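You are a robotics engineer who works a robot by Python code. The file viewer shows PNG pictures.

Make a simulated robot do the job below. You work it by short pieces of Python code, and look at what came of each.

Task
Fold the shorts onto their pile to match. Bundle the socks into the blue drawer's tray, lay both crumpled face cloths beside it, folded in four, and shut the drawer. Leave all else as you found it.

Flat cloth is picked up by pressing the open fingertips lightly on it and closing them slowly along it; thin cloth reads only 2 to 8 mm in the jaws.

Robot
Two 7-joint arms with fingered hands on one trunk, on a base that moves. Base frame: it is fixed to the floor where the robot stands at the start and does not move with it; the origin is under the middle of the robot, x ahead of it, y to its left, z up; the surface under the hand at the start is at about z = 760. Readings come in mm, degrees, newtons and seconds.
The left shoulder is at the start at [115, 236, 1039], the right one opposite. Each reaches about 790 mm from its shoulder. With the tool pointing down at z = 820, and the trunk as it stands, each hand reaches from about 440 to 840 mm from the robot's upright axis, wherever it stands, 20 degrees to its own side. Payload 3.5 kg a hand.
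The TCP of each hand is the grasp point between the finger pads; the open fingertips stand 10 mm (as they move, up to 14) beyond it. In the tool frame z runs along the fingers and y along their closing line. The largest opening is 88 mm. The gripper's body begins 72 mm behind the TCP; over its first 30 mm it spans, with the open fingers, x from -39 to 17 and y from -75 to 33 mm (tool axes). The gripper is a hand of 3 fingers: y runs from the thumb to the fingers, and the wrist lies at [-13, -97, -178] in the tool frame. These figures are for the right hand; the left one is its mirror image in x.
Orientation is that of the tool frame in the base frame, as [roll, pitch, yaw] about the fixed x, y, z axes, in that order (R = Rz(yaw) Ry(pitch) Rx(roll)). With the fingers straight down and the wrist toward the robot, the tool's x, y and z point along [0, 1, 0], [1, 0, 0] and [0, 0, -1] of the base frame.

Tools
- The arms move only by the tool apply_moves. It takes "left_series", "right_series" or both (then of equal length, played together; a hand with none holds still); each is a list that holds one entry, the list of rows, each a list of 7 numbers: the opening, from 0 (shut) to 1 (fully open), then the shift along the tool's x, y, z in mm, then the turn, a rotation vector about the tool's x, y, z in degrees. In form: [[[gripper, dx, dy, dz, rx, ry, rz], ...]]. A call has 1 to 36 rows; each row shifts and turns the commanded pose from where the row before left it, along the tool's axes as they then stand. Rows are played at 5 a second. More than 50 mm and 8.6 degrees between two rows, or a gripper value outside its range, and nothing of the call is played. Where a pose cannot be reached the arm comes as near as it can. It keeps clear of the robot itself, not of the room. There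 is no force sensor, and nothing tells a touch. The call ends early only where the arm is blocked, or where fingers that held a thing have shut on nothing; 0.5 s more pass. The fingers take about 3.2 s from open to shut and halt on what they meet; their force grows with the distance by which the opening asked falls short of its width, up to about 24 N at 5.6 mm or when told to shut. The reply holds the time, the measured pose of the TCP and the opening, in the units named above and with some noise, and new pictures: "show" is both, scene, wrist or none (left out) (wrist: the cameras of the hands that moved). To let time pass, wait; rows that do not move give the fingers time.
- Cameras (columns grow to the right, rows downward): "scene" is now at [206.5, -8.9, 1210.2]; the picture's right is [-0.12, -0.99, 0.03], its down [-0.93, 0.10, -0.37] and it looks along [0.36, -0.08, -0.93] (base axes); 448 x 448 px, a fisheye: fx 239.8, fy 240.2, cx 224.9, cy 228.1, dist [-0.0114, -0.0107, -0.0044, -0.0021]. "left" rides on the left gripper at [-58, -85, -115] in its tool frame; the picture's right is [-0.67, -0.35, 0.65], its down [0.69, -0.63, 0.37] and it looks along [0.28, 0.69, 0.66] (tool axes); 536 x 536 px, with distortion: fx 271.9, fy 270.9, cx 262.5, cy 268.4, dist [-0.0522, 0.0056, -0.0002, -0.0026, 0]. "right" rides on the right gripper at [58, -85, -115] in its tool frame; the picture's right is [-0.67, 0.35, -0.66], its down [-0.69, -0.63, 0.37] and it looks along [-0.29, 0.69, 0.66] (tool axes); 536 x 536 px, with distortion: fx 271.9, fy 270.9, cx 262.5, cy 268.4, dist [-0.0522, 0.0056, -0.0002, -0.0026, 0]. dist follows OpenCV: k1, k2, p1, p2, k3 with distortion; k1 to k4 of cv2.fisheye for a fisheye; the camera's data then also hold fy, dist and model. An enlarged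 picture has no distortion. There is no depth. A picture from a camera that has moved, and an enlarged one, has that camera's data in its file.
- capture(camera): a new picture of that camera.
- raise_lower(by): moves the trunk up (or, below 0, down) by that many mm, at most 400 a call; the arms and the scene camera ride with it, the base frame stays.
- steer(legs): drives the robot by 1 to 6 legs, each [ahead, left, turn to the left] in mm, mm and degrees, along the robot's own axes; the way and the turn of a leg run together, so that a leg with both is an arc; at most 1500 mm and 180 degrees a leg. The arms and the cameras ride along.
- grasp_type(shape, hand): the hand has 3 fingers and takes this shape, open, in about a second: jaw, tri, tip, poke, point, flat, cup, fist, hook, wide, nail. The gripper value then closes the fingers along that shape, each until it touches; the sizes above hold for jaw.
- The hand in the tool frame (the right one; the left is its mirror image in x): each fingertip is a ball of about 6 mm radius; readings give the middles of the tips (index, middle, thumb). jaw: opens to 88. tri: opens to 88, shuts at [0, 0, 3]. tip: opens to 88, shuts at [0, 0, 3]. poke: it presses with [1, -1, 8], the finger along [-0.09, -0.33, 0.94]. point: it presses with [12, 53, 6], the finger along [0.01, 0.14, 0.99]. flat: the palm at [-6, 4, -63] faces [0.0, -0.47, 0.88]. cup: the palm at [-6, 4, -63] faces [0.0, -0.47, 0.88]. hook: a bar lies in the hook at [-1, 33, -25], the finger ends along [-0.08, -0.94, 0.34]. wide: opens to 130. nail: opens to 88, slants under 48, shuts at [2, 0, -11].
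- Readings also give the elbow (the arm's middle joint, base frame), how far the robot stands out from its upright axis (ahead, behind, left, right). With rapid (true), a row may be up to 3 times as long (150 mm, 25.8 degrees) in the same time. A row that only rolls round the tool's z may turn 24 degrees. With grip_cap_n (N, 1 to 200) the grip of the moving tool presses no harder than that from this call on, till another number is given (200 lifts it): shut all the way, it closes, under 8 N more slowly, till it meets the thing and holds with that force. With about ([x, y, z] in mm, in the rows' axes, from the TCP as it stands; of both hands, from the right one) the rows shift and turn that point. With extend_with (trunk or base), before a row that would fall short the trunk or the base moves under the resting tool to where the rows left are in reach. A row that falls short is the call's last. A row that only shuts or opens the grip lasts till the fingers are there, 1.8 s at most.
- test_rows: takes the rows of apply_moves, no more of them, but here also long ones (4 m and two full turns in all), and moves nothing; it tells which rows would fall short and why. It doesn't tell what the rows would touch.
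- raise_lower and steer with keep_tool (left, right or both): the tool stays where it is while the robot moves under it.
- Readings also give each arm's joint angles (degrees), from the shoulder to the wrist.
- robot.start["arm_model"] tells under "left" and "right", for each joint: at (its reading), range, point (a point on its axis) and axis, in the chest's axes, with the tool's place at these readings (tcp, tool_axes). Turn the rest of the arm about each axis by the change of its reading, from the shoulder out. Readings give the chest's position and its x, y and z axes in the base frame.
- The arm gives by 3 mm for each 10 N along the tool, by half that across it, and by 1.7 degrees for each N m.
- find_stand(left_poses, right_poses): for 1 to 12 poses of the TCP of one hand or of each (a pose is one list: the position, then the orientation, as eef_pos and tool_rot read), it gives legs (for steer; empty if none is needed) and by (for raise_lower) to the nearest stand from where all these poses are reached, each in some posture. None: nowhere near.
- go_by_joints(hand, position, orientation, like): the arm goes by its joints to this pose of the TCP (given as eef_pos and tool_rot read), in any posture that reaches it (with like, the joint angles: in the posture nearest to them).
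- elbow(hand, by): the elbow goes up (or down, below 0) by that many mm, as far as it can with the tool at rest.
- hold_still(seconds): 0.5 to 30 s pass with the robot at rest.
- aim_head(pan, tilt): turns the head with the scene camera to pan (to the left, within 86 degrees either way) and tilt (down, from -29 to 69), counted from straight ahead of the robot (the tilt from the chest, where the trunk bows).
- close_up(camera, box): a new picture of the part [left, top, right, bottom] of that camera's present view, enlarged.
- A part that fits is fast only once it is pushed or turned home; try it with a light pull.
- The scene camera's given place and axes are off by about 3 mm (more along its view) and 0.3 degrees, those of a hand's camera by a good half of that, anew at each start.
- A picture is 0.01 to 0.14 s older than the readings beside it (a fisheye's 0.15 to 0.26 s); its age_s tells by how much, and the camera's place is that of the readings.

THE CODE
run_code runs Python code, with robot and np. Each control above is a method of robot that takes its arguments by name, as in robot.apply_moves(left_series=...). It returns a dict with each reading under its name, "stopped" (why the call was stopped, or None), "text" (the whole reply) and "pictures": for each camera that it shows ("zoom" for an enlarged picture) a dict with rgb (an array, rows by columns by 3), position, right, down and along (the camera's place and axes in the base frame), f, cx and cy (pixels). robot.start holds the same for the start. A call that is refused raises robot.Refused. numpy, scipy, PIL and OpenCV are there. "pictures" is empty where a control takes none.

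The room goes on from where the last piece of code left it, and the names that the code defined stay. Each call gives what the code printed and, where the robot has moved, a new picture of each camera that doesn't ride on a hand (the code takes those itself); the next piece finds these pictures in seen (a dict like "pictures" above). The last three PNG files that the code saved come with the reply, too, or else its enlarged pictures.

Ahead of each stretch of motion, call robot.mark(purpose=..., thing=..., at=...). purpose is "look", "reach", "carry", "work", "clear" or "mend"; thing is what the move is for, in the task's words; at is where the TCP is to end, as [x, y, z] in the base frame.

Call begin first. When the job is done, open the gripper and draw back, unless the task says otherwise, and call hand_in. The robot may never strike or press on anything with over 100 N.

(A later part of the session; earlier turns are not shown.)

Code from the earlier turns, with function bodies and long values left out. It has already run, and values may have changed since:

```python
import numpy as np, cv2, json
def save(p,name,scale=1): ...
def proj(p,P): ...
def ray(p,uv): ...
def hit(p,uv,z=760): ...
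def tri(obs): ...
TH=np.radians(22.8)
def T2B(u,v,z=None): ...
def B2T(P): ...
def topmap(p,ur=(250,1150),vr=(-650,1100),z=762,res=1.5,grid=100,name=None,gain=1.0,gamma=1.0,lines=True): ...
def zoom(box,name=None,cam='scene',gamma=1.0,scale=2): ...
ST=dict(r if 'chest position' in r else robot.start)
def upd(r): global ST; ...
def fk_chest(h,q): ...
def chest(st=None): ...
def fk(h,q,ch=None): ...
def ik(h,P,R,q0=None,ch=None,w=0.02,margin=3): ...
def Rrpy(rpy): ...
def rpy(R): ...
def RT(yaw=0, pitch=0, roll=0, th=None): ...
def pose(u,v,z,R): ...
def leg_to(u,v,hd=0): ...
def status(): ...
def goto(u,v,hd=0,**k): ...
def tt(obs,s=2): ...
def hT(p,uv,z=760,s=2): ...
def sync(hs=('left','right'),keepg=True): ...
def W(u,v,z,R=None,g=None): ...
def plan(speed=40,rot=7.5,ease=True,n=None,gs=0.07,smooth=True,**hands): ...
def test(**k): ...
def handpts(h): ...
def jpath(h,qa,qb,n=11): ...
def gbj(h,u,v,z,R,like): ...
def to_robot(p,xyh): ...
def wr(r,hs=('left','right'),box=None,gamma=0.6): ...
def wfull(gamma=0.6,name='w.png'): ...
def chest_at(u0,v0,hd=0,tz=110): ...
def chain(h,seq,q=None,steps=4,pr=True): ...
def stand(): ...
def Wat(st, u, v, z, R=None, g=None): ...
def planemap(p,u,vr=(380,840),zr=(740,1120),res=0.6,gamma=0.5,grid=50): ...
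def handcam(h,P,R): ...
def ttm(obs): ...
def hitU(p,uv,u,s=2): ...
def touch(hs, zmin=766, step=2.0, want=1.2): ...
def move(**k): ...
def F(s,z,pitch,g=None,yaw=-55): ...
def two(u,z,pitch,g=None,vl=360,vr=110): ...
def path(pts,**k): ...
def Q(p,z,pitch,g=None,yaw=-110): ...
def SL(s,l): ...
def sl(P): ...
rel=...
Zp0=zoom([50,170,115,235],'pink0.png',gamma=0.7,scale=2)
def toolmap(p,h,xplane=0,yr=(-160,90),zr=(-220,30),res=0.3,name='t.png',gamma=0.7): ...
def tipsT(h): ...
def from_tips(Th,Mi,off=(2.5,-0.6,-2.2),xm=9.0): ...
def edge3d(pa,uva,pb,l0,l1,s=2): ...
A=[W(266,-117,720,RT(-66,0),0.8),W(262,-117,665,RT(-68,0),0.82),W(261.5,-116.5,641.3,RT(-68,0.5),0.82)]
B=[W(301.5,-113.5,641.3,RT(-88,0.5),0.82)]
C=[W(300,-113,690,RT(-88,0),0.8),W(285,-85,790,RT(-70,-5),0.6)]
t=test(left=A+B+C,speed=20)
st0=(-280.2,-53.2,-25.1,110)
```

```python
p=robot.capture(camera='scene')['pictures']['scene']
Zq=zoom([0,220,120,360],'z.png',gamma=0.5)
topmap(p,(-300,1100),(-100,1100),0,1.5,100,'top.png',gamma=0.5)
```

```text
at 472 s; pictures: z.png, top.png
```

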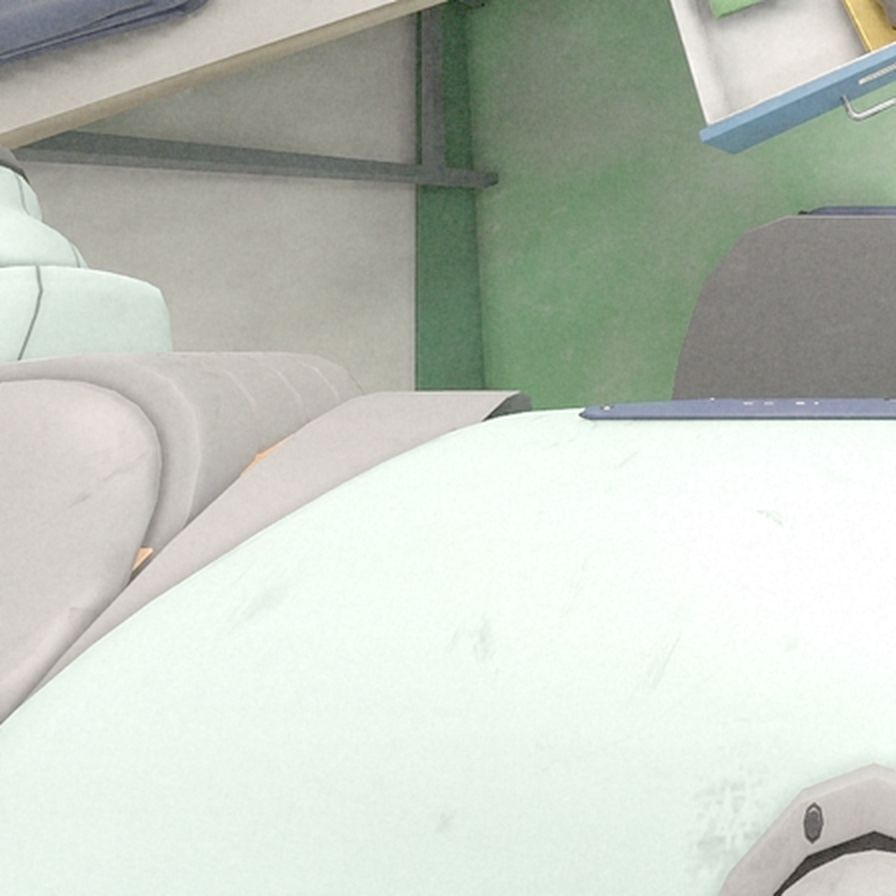

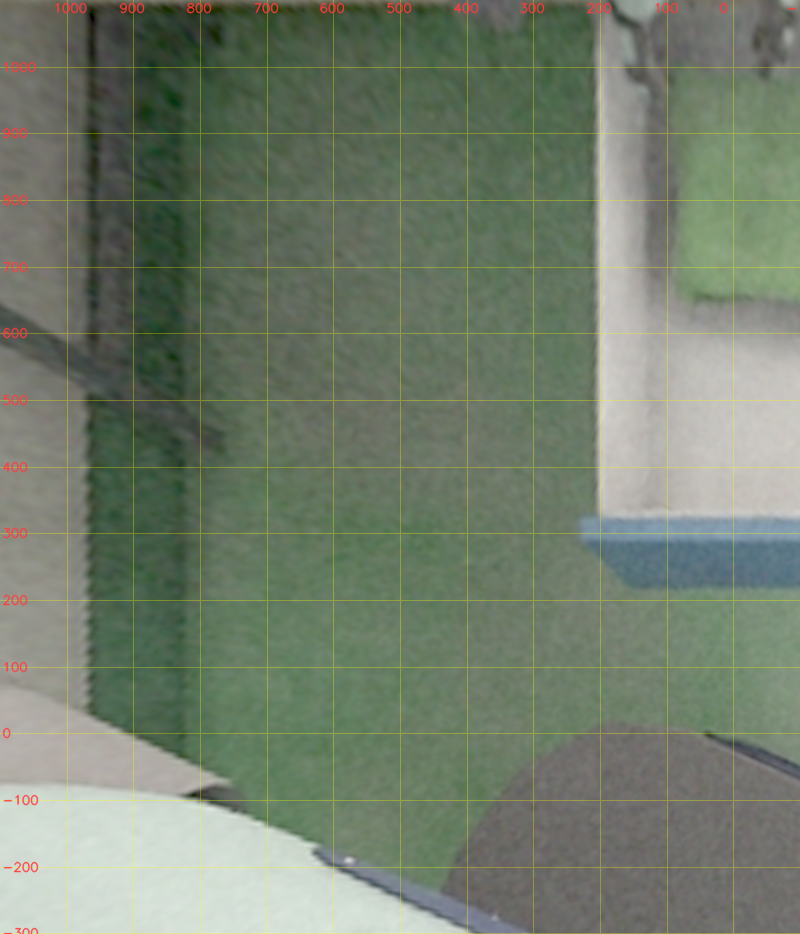

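```python
S=(155,380,13)
robot.mark(purpose='reach',thing='pink face cloth',at=list(T2B(818,535,771)))
r=upd(robot.raise_lower(by=65)); sync(('left','right')); status()
PL=[Wat(S,790,640,915,RT(-8,-8),0.45)]
PR=[Wat(S,770,440,900,RT(20,-5),0.42)]
t=test(left=PL,right=PR,speed=35); print(t['text'][:60])
if 'every row' in t['text']:
    r=move(left=PL,right=PR,speed=32,rot=7)
    def to_stand(P,S):
        u0,v0,hd=stand(); d=B2T(P)-[u0,v0,0]; a=np.radians(S[2]-hd); return np.array([S[0]+d[0]*np.cos(a)-d[1]*np.sin(a),S[1]+d[0]*np.sin(a)+d[1]*np.cos(a),d[2]]).round(0)
    print(stand(),to_stand(ST['left_elbow'],S),to_stand(ST['right_elbow'],S),ST['stands out']); status()
```

```text
t 473.2 stop None base uv [-280.3  -53.1] hd -25.1 chest z 1103.8 [-184.0, 271.0]
  left [287.3 -86.  851.3] [-175.0, -0.4, 42.8] gap 52.8 q [72.0, 73.2, -67.6, 107.4, 95.5, -55.8, 22.4]
  right [  87.2 -384.3  891.4] [180.0, 0.0, 126.9] gap 36.0 q [67.5, 70.6, -56.7, 126.1, 81.2, -68.3, 55.0]
8 rows: every row is in reach
left fingertips at the last pose, as now bent (base frame): [[470.0, -91.0, 909.0], [476.0, -79.0, 909.0], [412.0, -61.0, 918.0]]
right fingertips at the last pose, as now bent (base frame): [[394.0, -256.0, 896.0], [395.0, -270.0, 896.0], [346.0, -265.0, 901.0]]
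every row is in reach
left fingertips at the last pose, as n
left at [ 379.6 -239.5  916.4] err [-0.2  0.8  1.4] 0.2 gap 40.6 tips [[-4.5, 26.5, 3.6], [9.0, 26.3, 2.8], [-0.4, -26.7, 3.0]] elbow [ 200.6   77.3 1111. ] t 475.3
right at [ 240.2 -385.3  901.4] err [-0.5  0.1  1.4] 0.2 gap 36.0 tips [[5.2, 23.7, 3.1], [-9.3, 23.9, 3.3], [0.2, -25.1, 2.3]] elbow [ -89.5 -520.  1080. ] t 475.3
(np.float64(-280.199327557438), np.float64(-53.1731777906828), np.float64(-25.1)) [ 453.  779. 1111.] [ 593.  130. 1080.] [740.0, 260.0, 390.0, 410.0]
t 475.3 stop None base uv [-280.2  -53.2] hd -25.1 chest z 1103.7 [-184.0, 271.0]
  left [ 379.6 -239.5  916.4] [-172.1, 0.1, 66.5] gap 40.6 q [93.3, 41.7, -71.4, 65.1, 98.7, -73.7, 45.0]
  right [ 240.2 -385.3  901.4] [-175.0, 0.1, 94.5] gap 36.0 q [85.7, 43.3, -64.8, 89.1, 82.9, -89.5, 84.9]
at 475 s; pictures: scene
```

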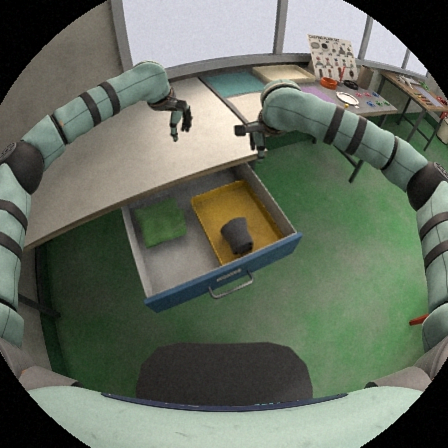

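```python
def legs_via(pts):
    sv=ST['robot x, y, heading']; out=[]
    for u,v,h in pts:
        out.append(leg_to(u,v,h)); ST['robot x, y, heading']=[*T2B(u,v)[:2],np.degrees(TH)+h]
    ST['robot x, y, heading']=sv; return out
L=legs_via([(-190,255,0),(150,340,12)]); print(L)
r=upd(robot.steer(legs=L)); sync(('left','right')); status(); print(B2T(ST['left_elbow']),B2T(ST['right_elbow']))
d=wfull(0.7)
```

```text
[[21.2502748987975, 322.98598433898013, 25.1], [347.6574305454018, 49.08434609937345, 11.999999999999996]]
t 480.0 stop None base uv [153.9 343.3] hd 12.1 chest z 1103.6 [-183.0, 271.0]
  left [793.5 590.3 915.5] [-172.1, 0.2, 103.6] gap 40.6 q [93.3, 41.7, -71.4, 65.0, 98.7, -73.7, 44.9]
  right [770.1 390.2 900.1] [-174.9, 0.1, 131.7] gap 36.0 q [85.7, 43.3, -64.8, 89.1, 82.8, -89.4, 84.7]
[ 458.5  734.7 1111. ] [ 587.4   83.9 1079. ]
at 480 s; pictures: scene, w.png
```

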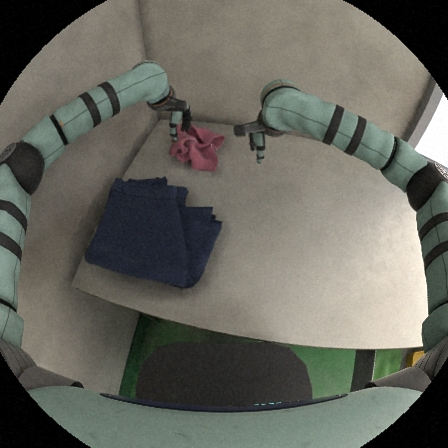

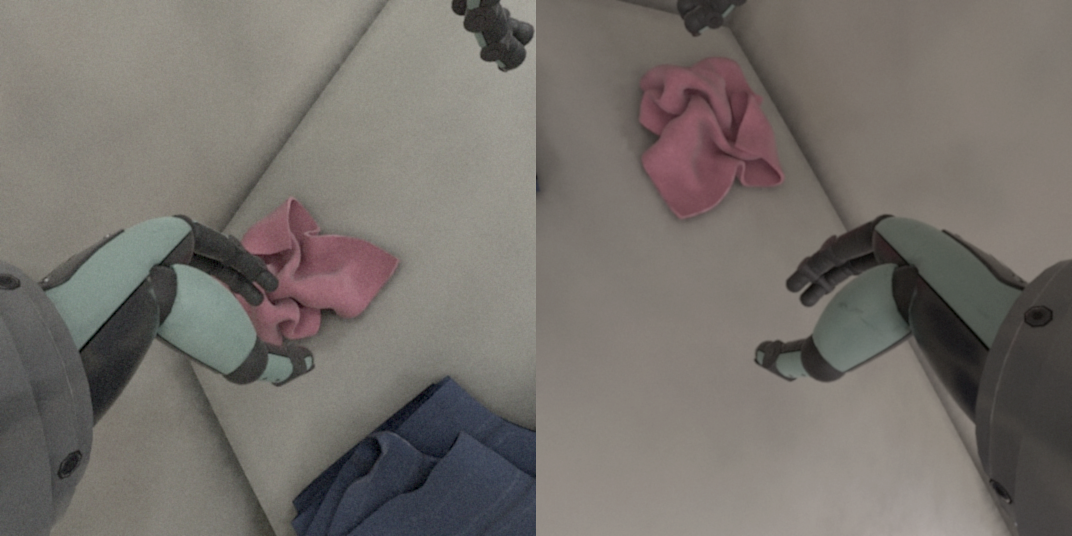

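```python
Zd=zoom([163,112,233,182],'z.png',gamma=0.6)
Zr=zoom([85,45,265,225],'z2.png',cam='right',gamma=0.55)
Zl=zoom([230,185,410,365],'z3.png',cam='left',gamma=0.55)
```

```text
at 480 s; pictures: z.png, z2.png, z3.png
```

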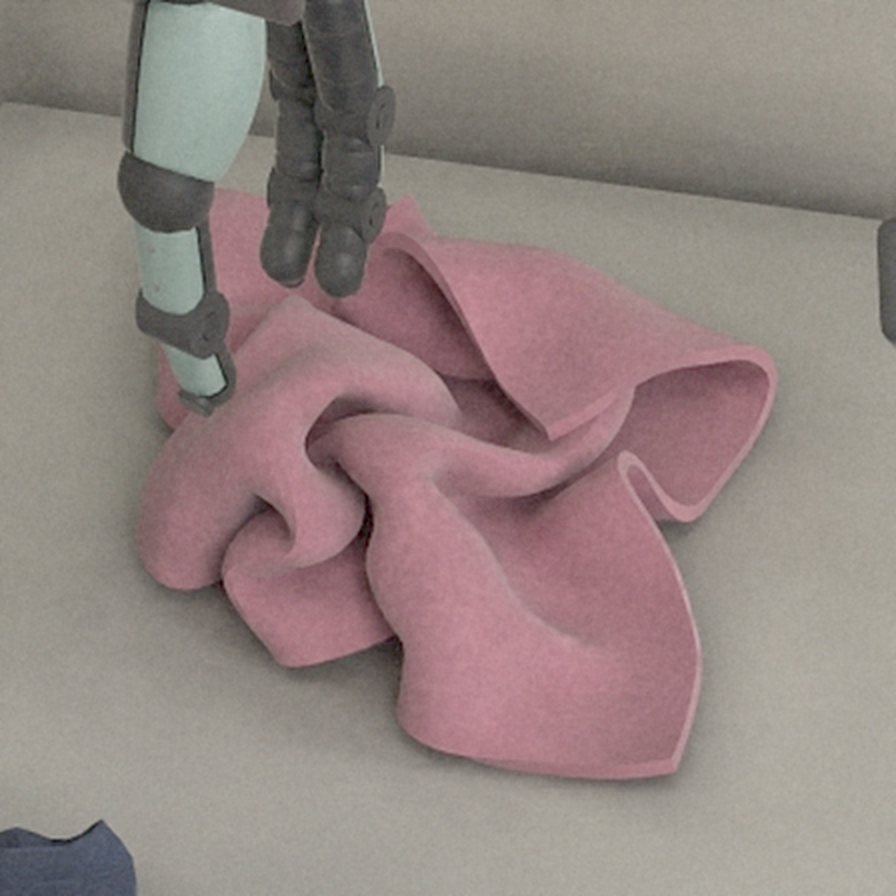

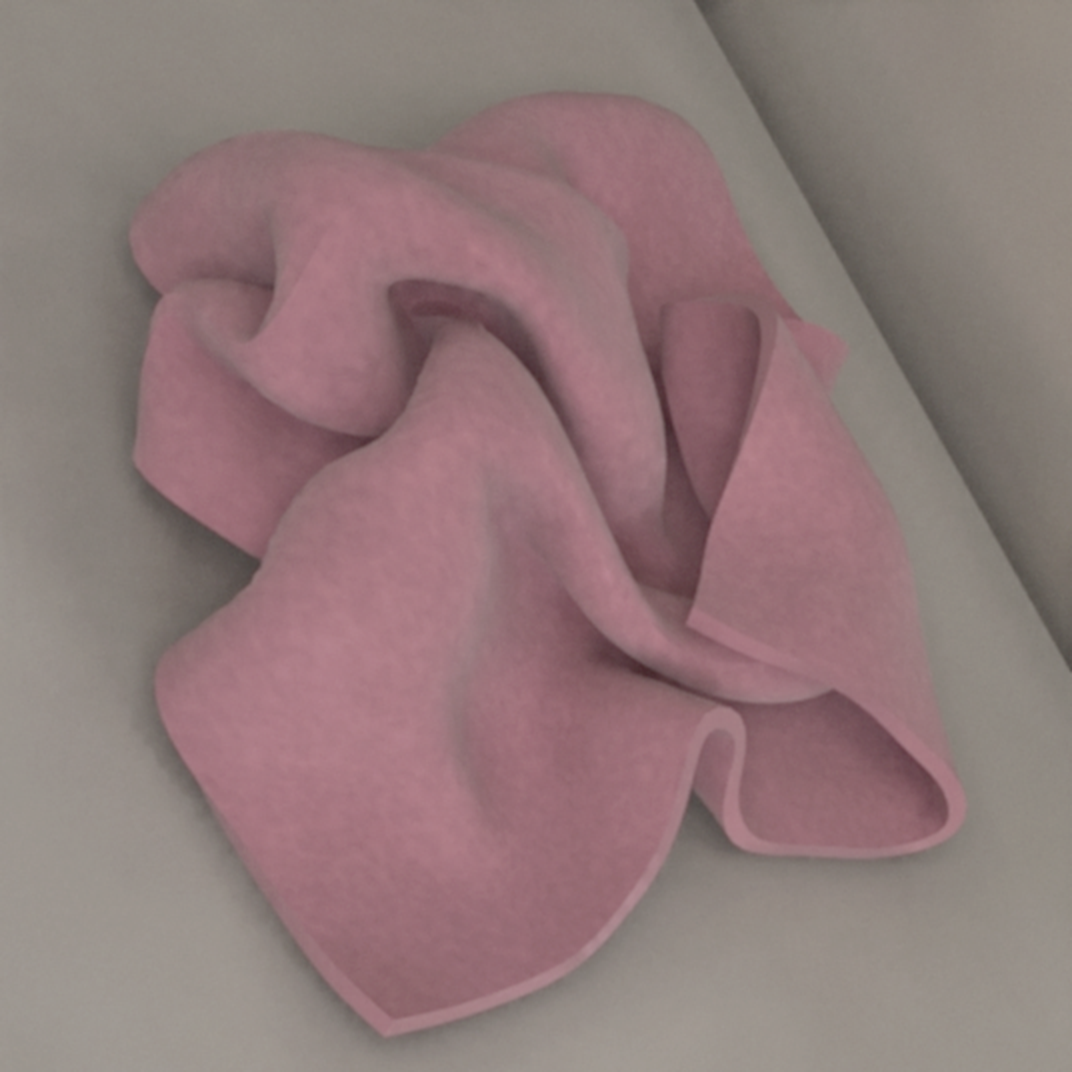

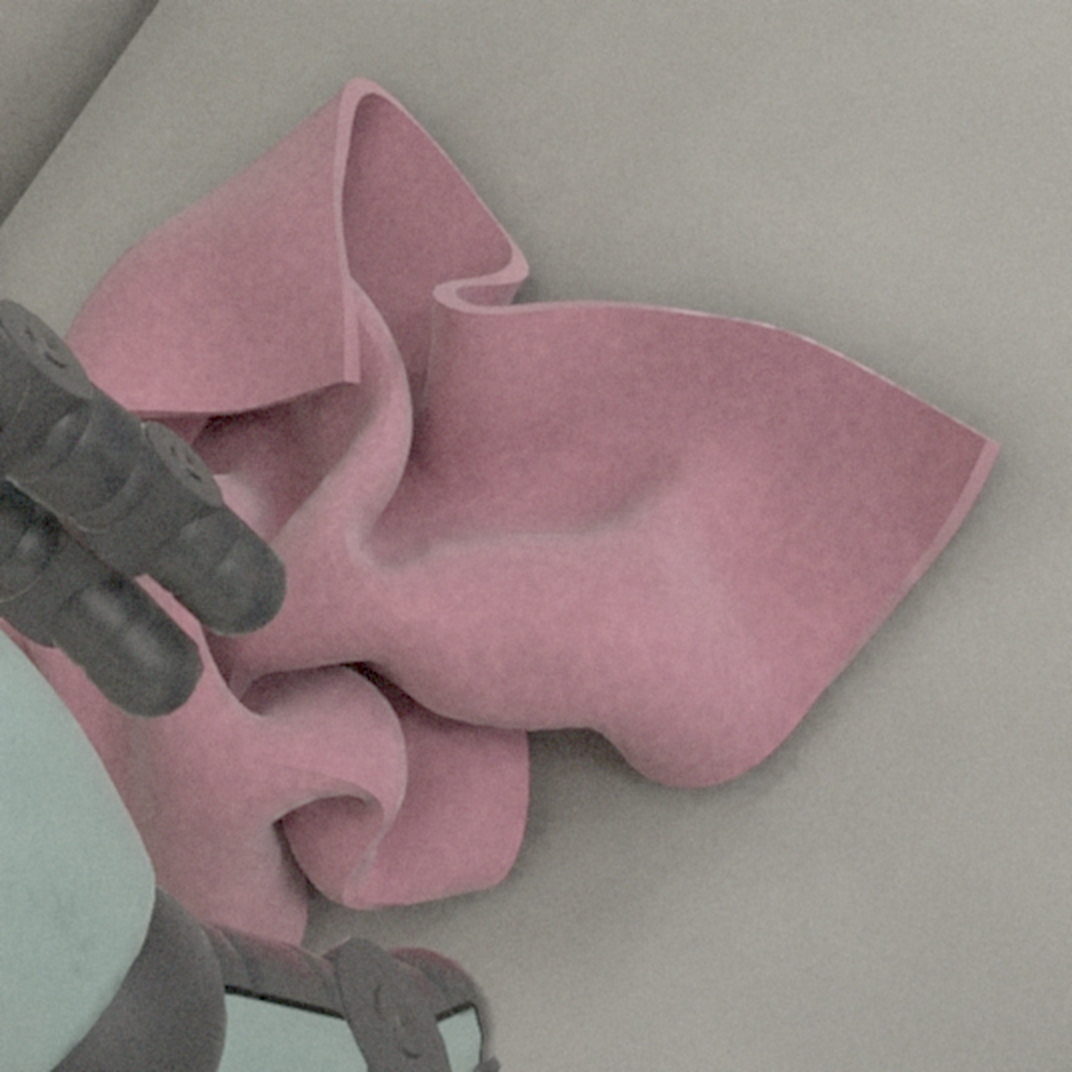

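```python
X,e=ttm([(Zd,(677,768),2),(Zr,(388,1027),2),(Zl,(993,447),2)]); print('corner1',X,e)
print('corner3',ttm([(Zd,(552,436),2),(Zr,(692,622),2),(Zl,(355,380),2)]))
print('back corner',ttm([(Zd,(410,199),2),(Zr,(843,343),2)]))
for uv in [(330,965),(290,915),(240,835),(190,755)]: print('near edge',edge3d(Zr,uv,Zd,(677,772),(450,757)) , [hT(Zr,uv,z).round(0) for z in (764,)])
def edge3d(pa,uva,pb,l0,l1,s=2,zr=(755,860)):
    best=None
    for z in np.arange(zr[0],zr[1],0.25):
        X=hit(pa,((uva[0]+.5)/s-.5,(uva[1]+.5)/s-.5),z); q=(proj(pb,np.array(X))+.5)*s-.5
        a=np.array(l0,float); b=np.array(l1,float); t_=(b-a)/np.linalg.norm(b-a); d_=abs((q-a)[0]*t_[1]-(q-a)[1]*t_[0])
        if best is None or d_<best[0]: best=(round(d_,1),B2T(X).round(0))
    return best
for uv in [(330,965),(290,915),(240,835)]: print('near edge',edge3d(Zr,uv,Zl,(995,450),(800,725)))
for uv in [(480,1005),(570,965),(640,890)]: print('right edge',edge3d(Zr,uv,Zl,(990,440),(770,322)))
for R_,nm in [(RT(10,4),'10'),(RT(20,6),'20')]:
    t=test(right=[W(800,480,840,R_,0.42),W(828,535,771,R_,0.4),W(841,538,771,R_,0)],speed=40); print(nm,t['text'][:400])
```

```text
corner1 [818.3 507.8 766.2] [1.9, 1.8, 1.2]
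corner3 (array([918.4, 566.7, 786.9]), [2.4, 1.5, 1.3])
back corner (array([1028.8,  644.4,  778. ]), [1.7, 1.7])
near edge (np.float64(79.35981922399009), array([868., 559., 670.])) [array([818., 523., 764.])]
near edge (np.float64(80.44960732161395), array([866., 574., 670.])) [array([816., 533., 764.])]
near edge (np.float64(74.93886661048057), array([865., 596., 670.])) [array([816., 550., 764.])]
near edge (np.float64(69.50794206578684), array([865., 618., 670.])) [array([816., 566., 764.])]
near edge (np.float64(0.1), array([814., 520., 771.]))
near edge (np.float64(0.0), array([814., 531., 769.]))
near edge (np.float64(0.1), array([810., 544., 775.]))
right edge (np.float64(0.1), array([840., 507., 765.]))
right edge (np.float64(0.2), array([861., 509., 768.]))
right edge (np.float64(0.3), array([871., 513., 787.]))
13 rows: right hand would fall short: row 6, 7, 10 (row 6: the arm is stretched; short by 3.0 mm and 0.0 degrees; the last pose is in reach with the trunk moved by -100.0 mm; with extend_with the robot looks for a place from which the rows are in reach)
right fingertips at the last pose, as now bent (base frame): [[584.0, 839.0, 771.0], [592.0, 827.0, 771.0], [546.0, 808.0, 768.0]]
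10 right hand would fall short: row 6, 7, 10 (row 6: the arm is stretched; short by 3.0 mm and 0.0 degrees; the last pose is in reach with the trunk moved by -100.0 mm; with extend_with the robot looks for a place from which the rows are in reach)
right fingertips at the last pose, as now bent (base frame): [[584.0, 839.0, 771.0], [592.0, 827.0, 771.0], [546.0, 808.0, 768.0]]
13 rows: right hand would fall short: row 10 (row 10: the arm is stretched; short by 4.0 mm and 0.0 degrees; the last pose is in reach with the trunk moved by -100.0 mm; with extend_with the robot looks for a place from which the rows are in reach)
right fingertips at the last pose, as now bent (base frame): [[581.0, 841.0, 772.0], [590.0, 831.0, 772.0], [549.0, 805.0, 767.0]]
20 right hand would fall short: row 10 (row 10: the arm is stretched; short by 4.0 mm and 0.0 degrees; the last pose is in reach with the trunk moved by -100.0 mm; with extend_with the robot looks for a place from which the rows are in reach)
right fingertips at the last pose, as now bent (base frame): [[581.0, 841.0, 772.0], [590.0, 831.0, 772.0], [549.0, 805.0, 767.0]]
at 480 s; pictures: scene
```

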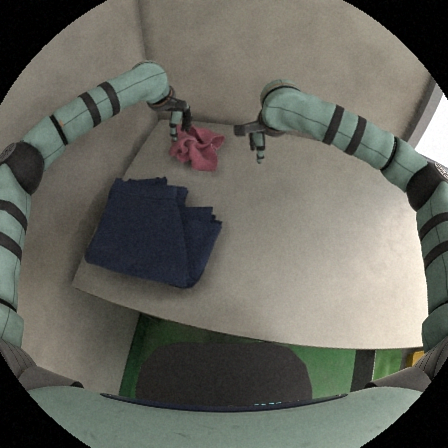

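```python
A=[W(795,470,860,RT(22,2),0.38),W(820,523,805,RT(23,6),0.36),W(823,527,771.5,RT(23,7),0.36)]
B=[W(829,529.5,771.3,RT(23,11),0.18),W(835.5,532,771.2,RT(23,16),0.0)]
t=test(right=A+B,speed=25); print(t['text'][:400])
```

```text
16 rows: every row is in reach
right fingertips at the last pose, as now bent (base frame): [[577.0, 834.0, 776.0], [587.0, 824.0, 776.0], [547.0, 797.0, 763.0]]
every row is in reach
right fingertips at the last pose, as now bent (base frame): [[577.0, 834.0, 776.0], [587.0, 824.0, 776.0], [547.0, 797.0, 763.0]]
at 480 s; pictures: scene
```

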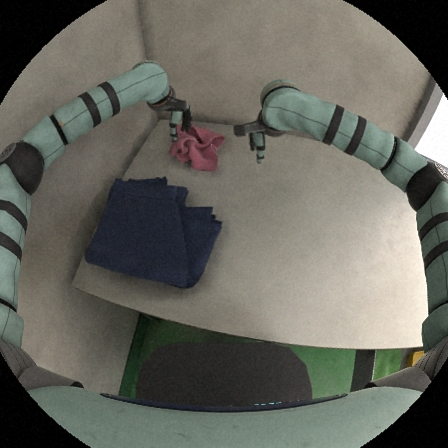

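```python
A=[W(795,470,860,RT(22,2),0.38),W(819,522,808,RT(23,5),0.36),W(822,526,770.5,RT(23,4.5),0.36)]
B=[W(828,528.5,770.5,RT(23,9),0.18),W(834.5,531,770.6,RT(23,15),0.0)]
t=test(right=A+B,speed=25); print(t['text'][:60])
if 'every row' in t['text']:
    r=move(right=A,speed=22,rot=6)
    print(tipsT('right'))
    Zr=zoom([130,200,370,440],'z2.png',cam='right',gamma=0.55)
```

```text
16 rows: every row is in reach
right fingertips at the last pose, as now bent (base frame): [[577.0, 833.0, 775.0], [587.0, 823.0, 775.0], [547.0, 795.0, 763.0]]
every row is in reach
right fingertips at the last pose, as 
right at [821.8 526.8 771.9] err [-0.2  0.8  1.4] 0.3 gap 31.4 tips [[5.0, 22.5, 3.4], [-10.1, 21.5, 3.0], [0.3, -21.6, 3.8]] elbow [ 549.1  250.8 1012. ] t 482.9
[[840.7 540.3 770.3]
 [845.7 525.9 770.7]
 [802.1 518.8 766.3]]
at 483 s; pictures: scene, z2.png
```

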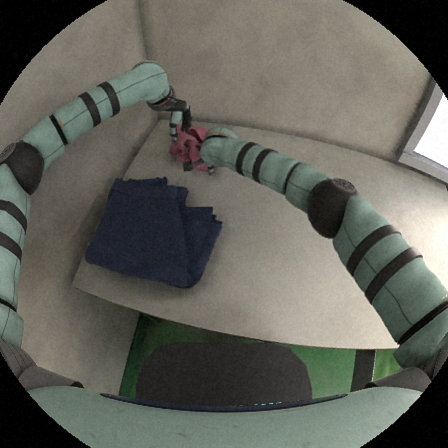

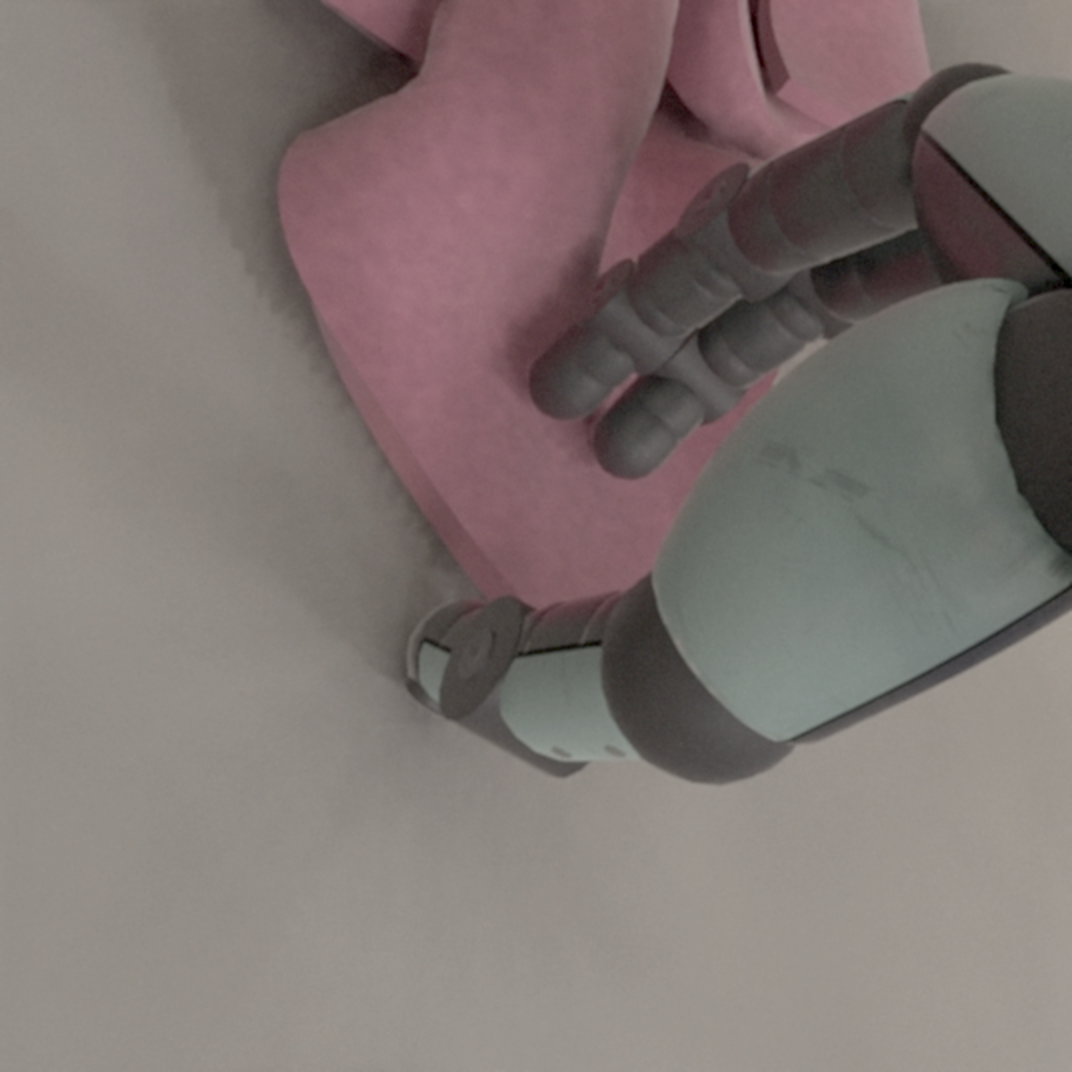

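```python
B=[W(822.5,526.2,769,RT(23,4),0.34),W(828,528.5,768.8,RT(23,8),0.18),W(834.5,531,769,RT(23,14),0.0)]
r=move(right=B,speed=5,rot=4,gs=0.045,extra=2,ease=False,cap=14)
print(tipsT('right'))
Zr=zoom([130,200,370,440],'z2.png',cam='right',gamma=0.55)
```

```text
right at [834.1 531.9 770.1] err [-0.4  0.9  1.1] 0.1 gap 7.6 tips [[4.4, 8.1, 3.2], [-8.8, 7.7, 2.3], [1.3, -3.3, -0.1]] elbow [ 549.8  239.7 1001. ] t 485.4
[[840.3 539.4 769. ]
 [844.9 527.  769.7]
 [830.6 531.9 769.4]]
at 485 s; pictures: scene, z2.png
```

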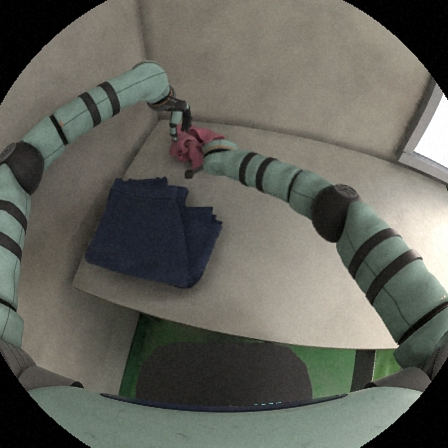

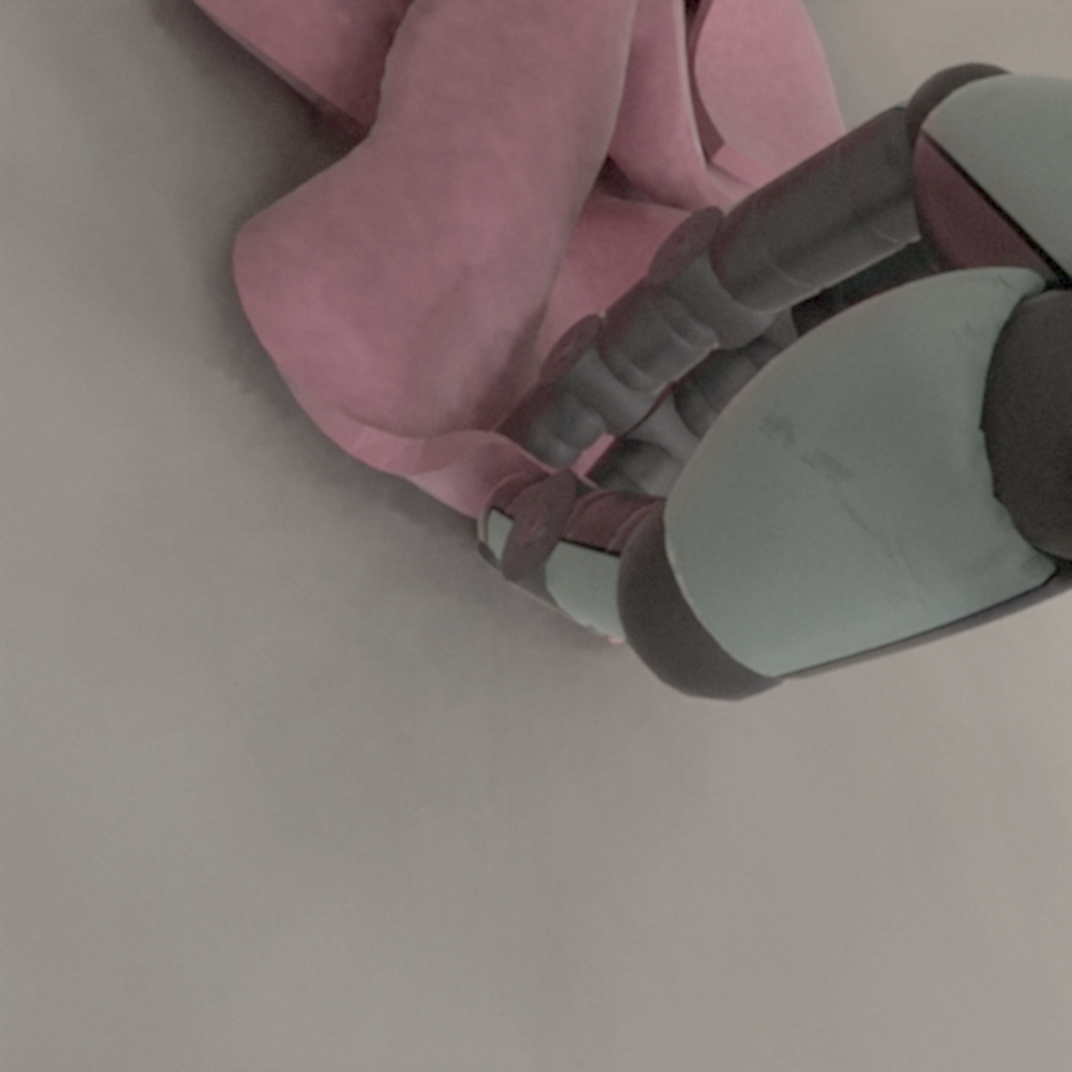

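```python
robot.mark(purpose='carry',thing='pink face cloth',at=list(T2B(690,90,1160)))
P=[W(828,510,800,RT(23,12)),W(815,440,860,RT(22,10)),W(790,350,980,RT(20,12)),W(750,315,1100,RT(16,20))]
t=test(right=P,speed=30); print(t['text'][:60])
if 'every row' in t['text']:
    r=move(right=P,speed=28,rot=6)
    d=wfull(0.6)
    Zd=zoom([170,40,330,200],'z.png',gamma=0.6)
```

```text
16 rows: every row is in reach
right fingertips at the last pose, as now bent (base frame): [[572.0, 589.0, 1101.0], [580.0, 578.0, 1102.0], [566.0, 579.0, 1100.0]]
every row is in reach
right fingertips at the last pose, as 
right at [ 748.6  314.5 1100.4] err [-1.4 -0.5  0.4] 0.4 gap 5.6 tips [[4.3, 7.0, 3.5], [-9.0, 6.9, 2.2], [-0.3, -3.2, 0.4]] elbow [ 547.8  -15.5 1175. ] t 489.4
at 490 s; pictures: scene, w.png, z.png
```

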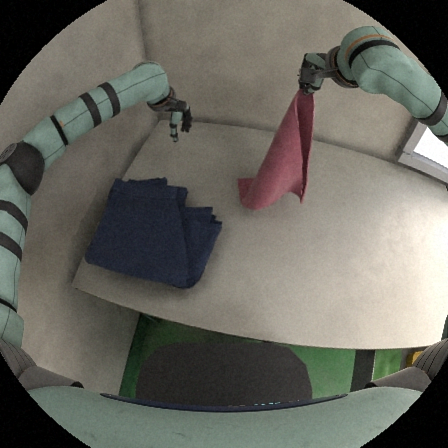

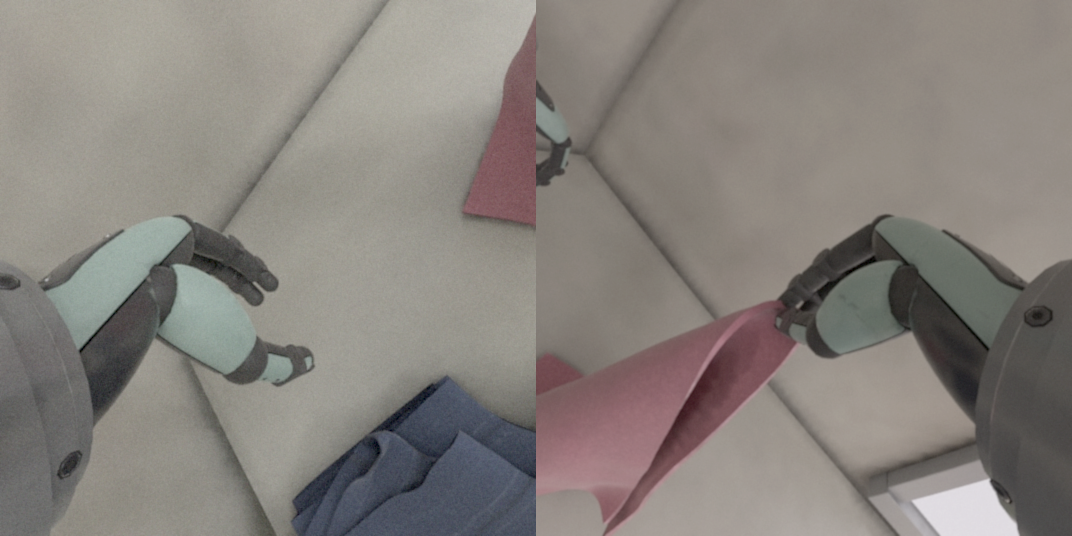

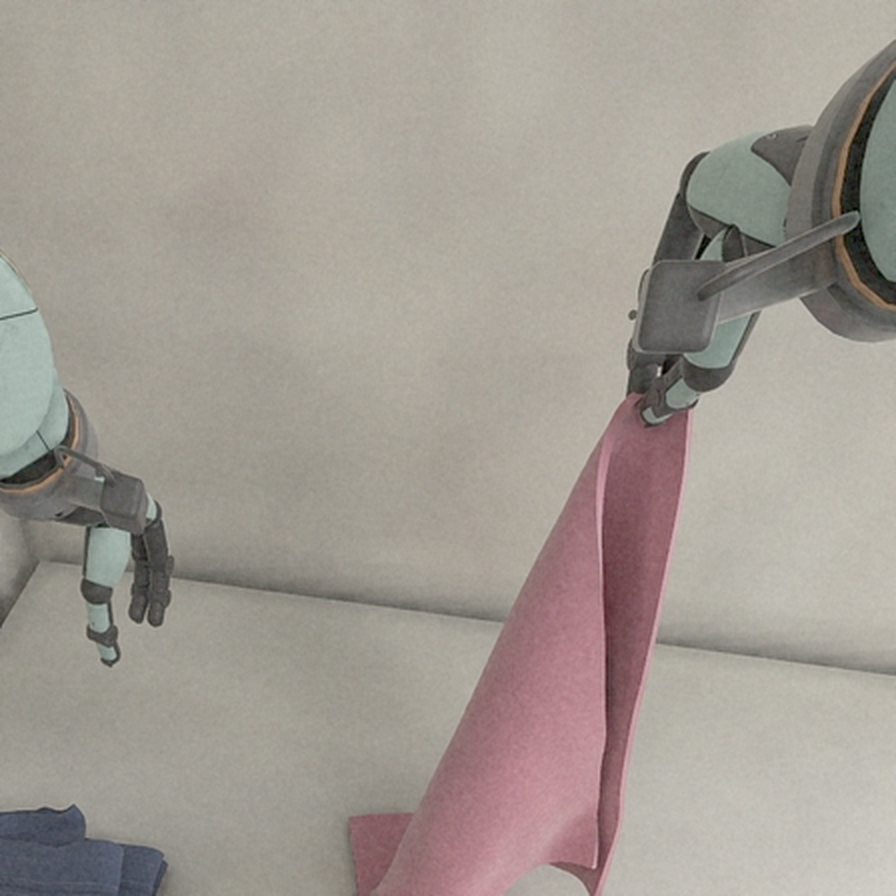

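```python
r=upd(robot.raise_lower(by=75)); sync(('left','right')); status()
r=goto(112,242,0); sync(('left','right')); print(B2T(ST['left_elbow']),B2T(ST['right_elbow']))
d=wfull(0.6)
Zd=zoom([210,60,370,220],'z.png',gamma=0.6)
```

```text
t 493.6 stop None base uv [153.7 343.2] hd 12.1 chest z 1182.2 [-258.0, 196.0]
  left [793.  589.3 989.4] [-172.1, 0.1, 103.5] gap 40.6 q [80.7, 28.1, -46.9, 50.2, 85.0, -84.2, 36.0]
  right [ 750.   314.1 1174.5] [159.7, -0.1, 128.8] gap 5.6 q [86.4, 61.6, -53.0, 110.2, 78.1, -93.7, 91.7]
t 495.5 stop None base uv [110.6 235.8] hd -0.1 chest z 1182.2 [-258.0, 196.0]
  left [788.1 347.1 991. ] [-172.1, 0.0, 91.4] gap 40.6 q [80.8, 28.3, -47.0, 50.3, 85.2, -84.3, 36.0]
  right [ 687.9   86.8 1175.7] [159.9, 0.0, 116.8] gap 5.6 q [86.8, 61.6, -53.1, 110.2, 78.6, -94.1, 91.7]
[ 468.9  516.7 1146. ] [ 409.5 -182.  1232. ]
at 496 s; pictures: scene, w.png, z.png
```

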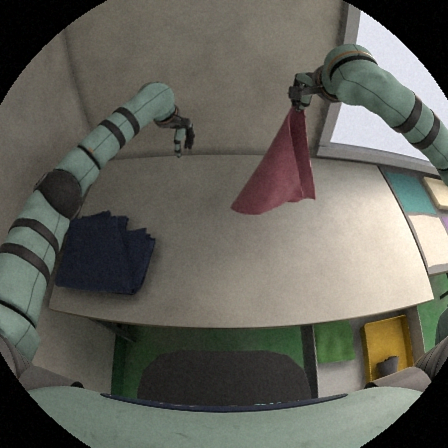

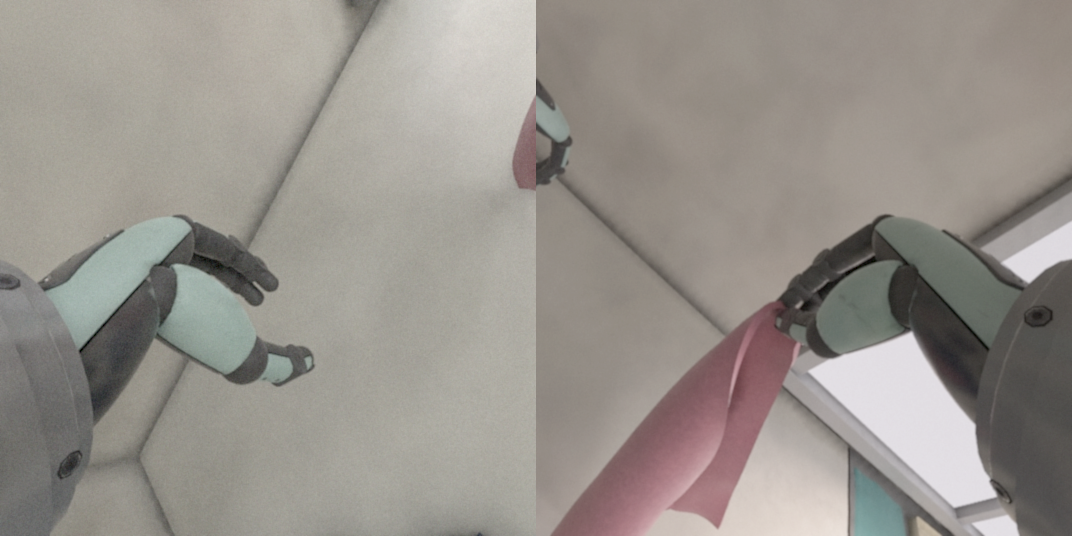

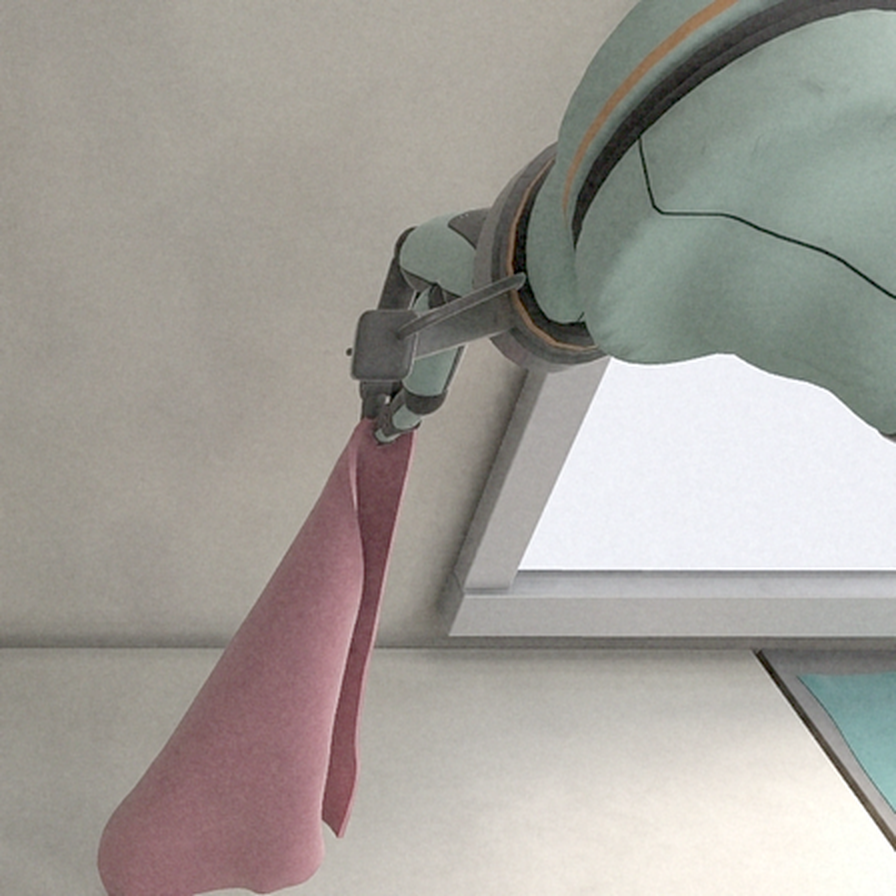

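```python
Zd=zoom([225,125,325,225],'z.png',gamma=0.55)
Zr=zoom([20,290,266,536],'z2.png',cam='right',gamma=0.5)
```

```text
at 500 s; pictures: z.png, z2.png
```

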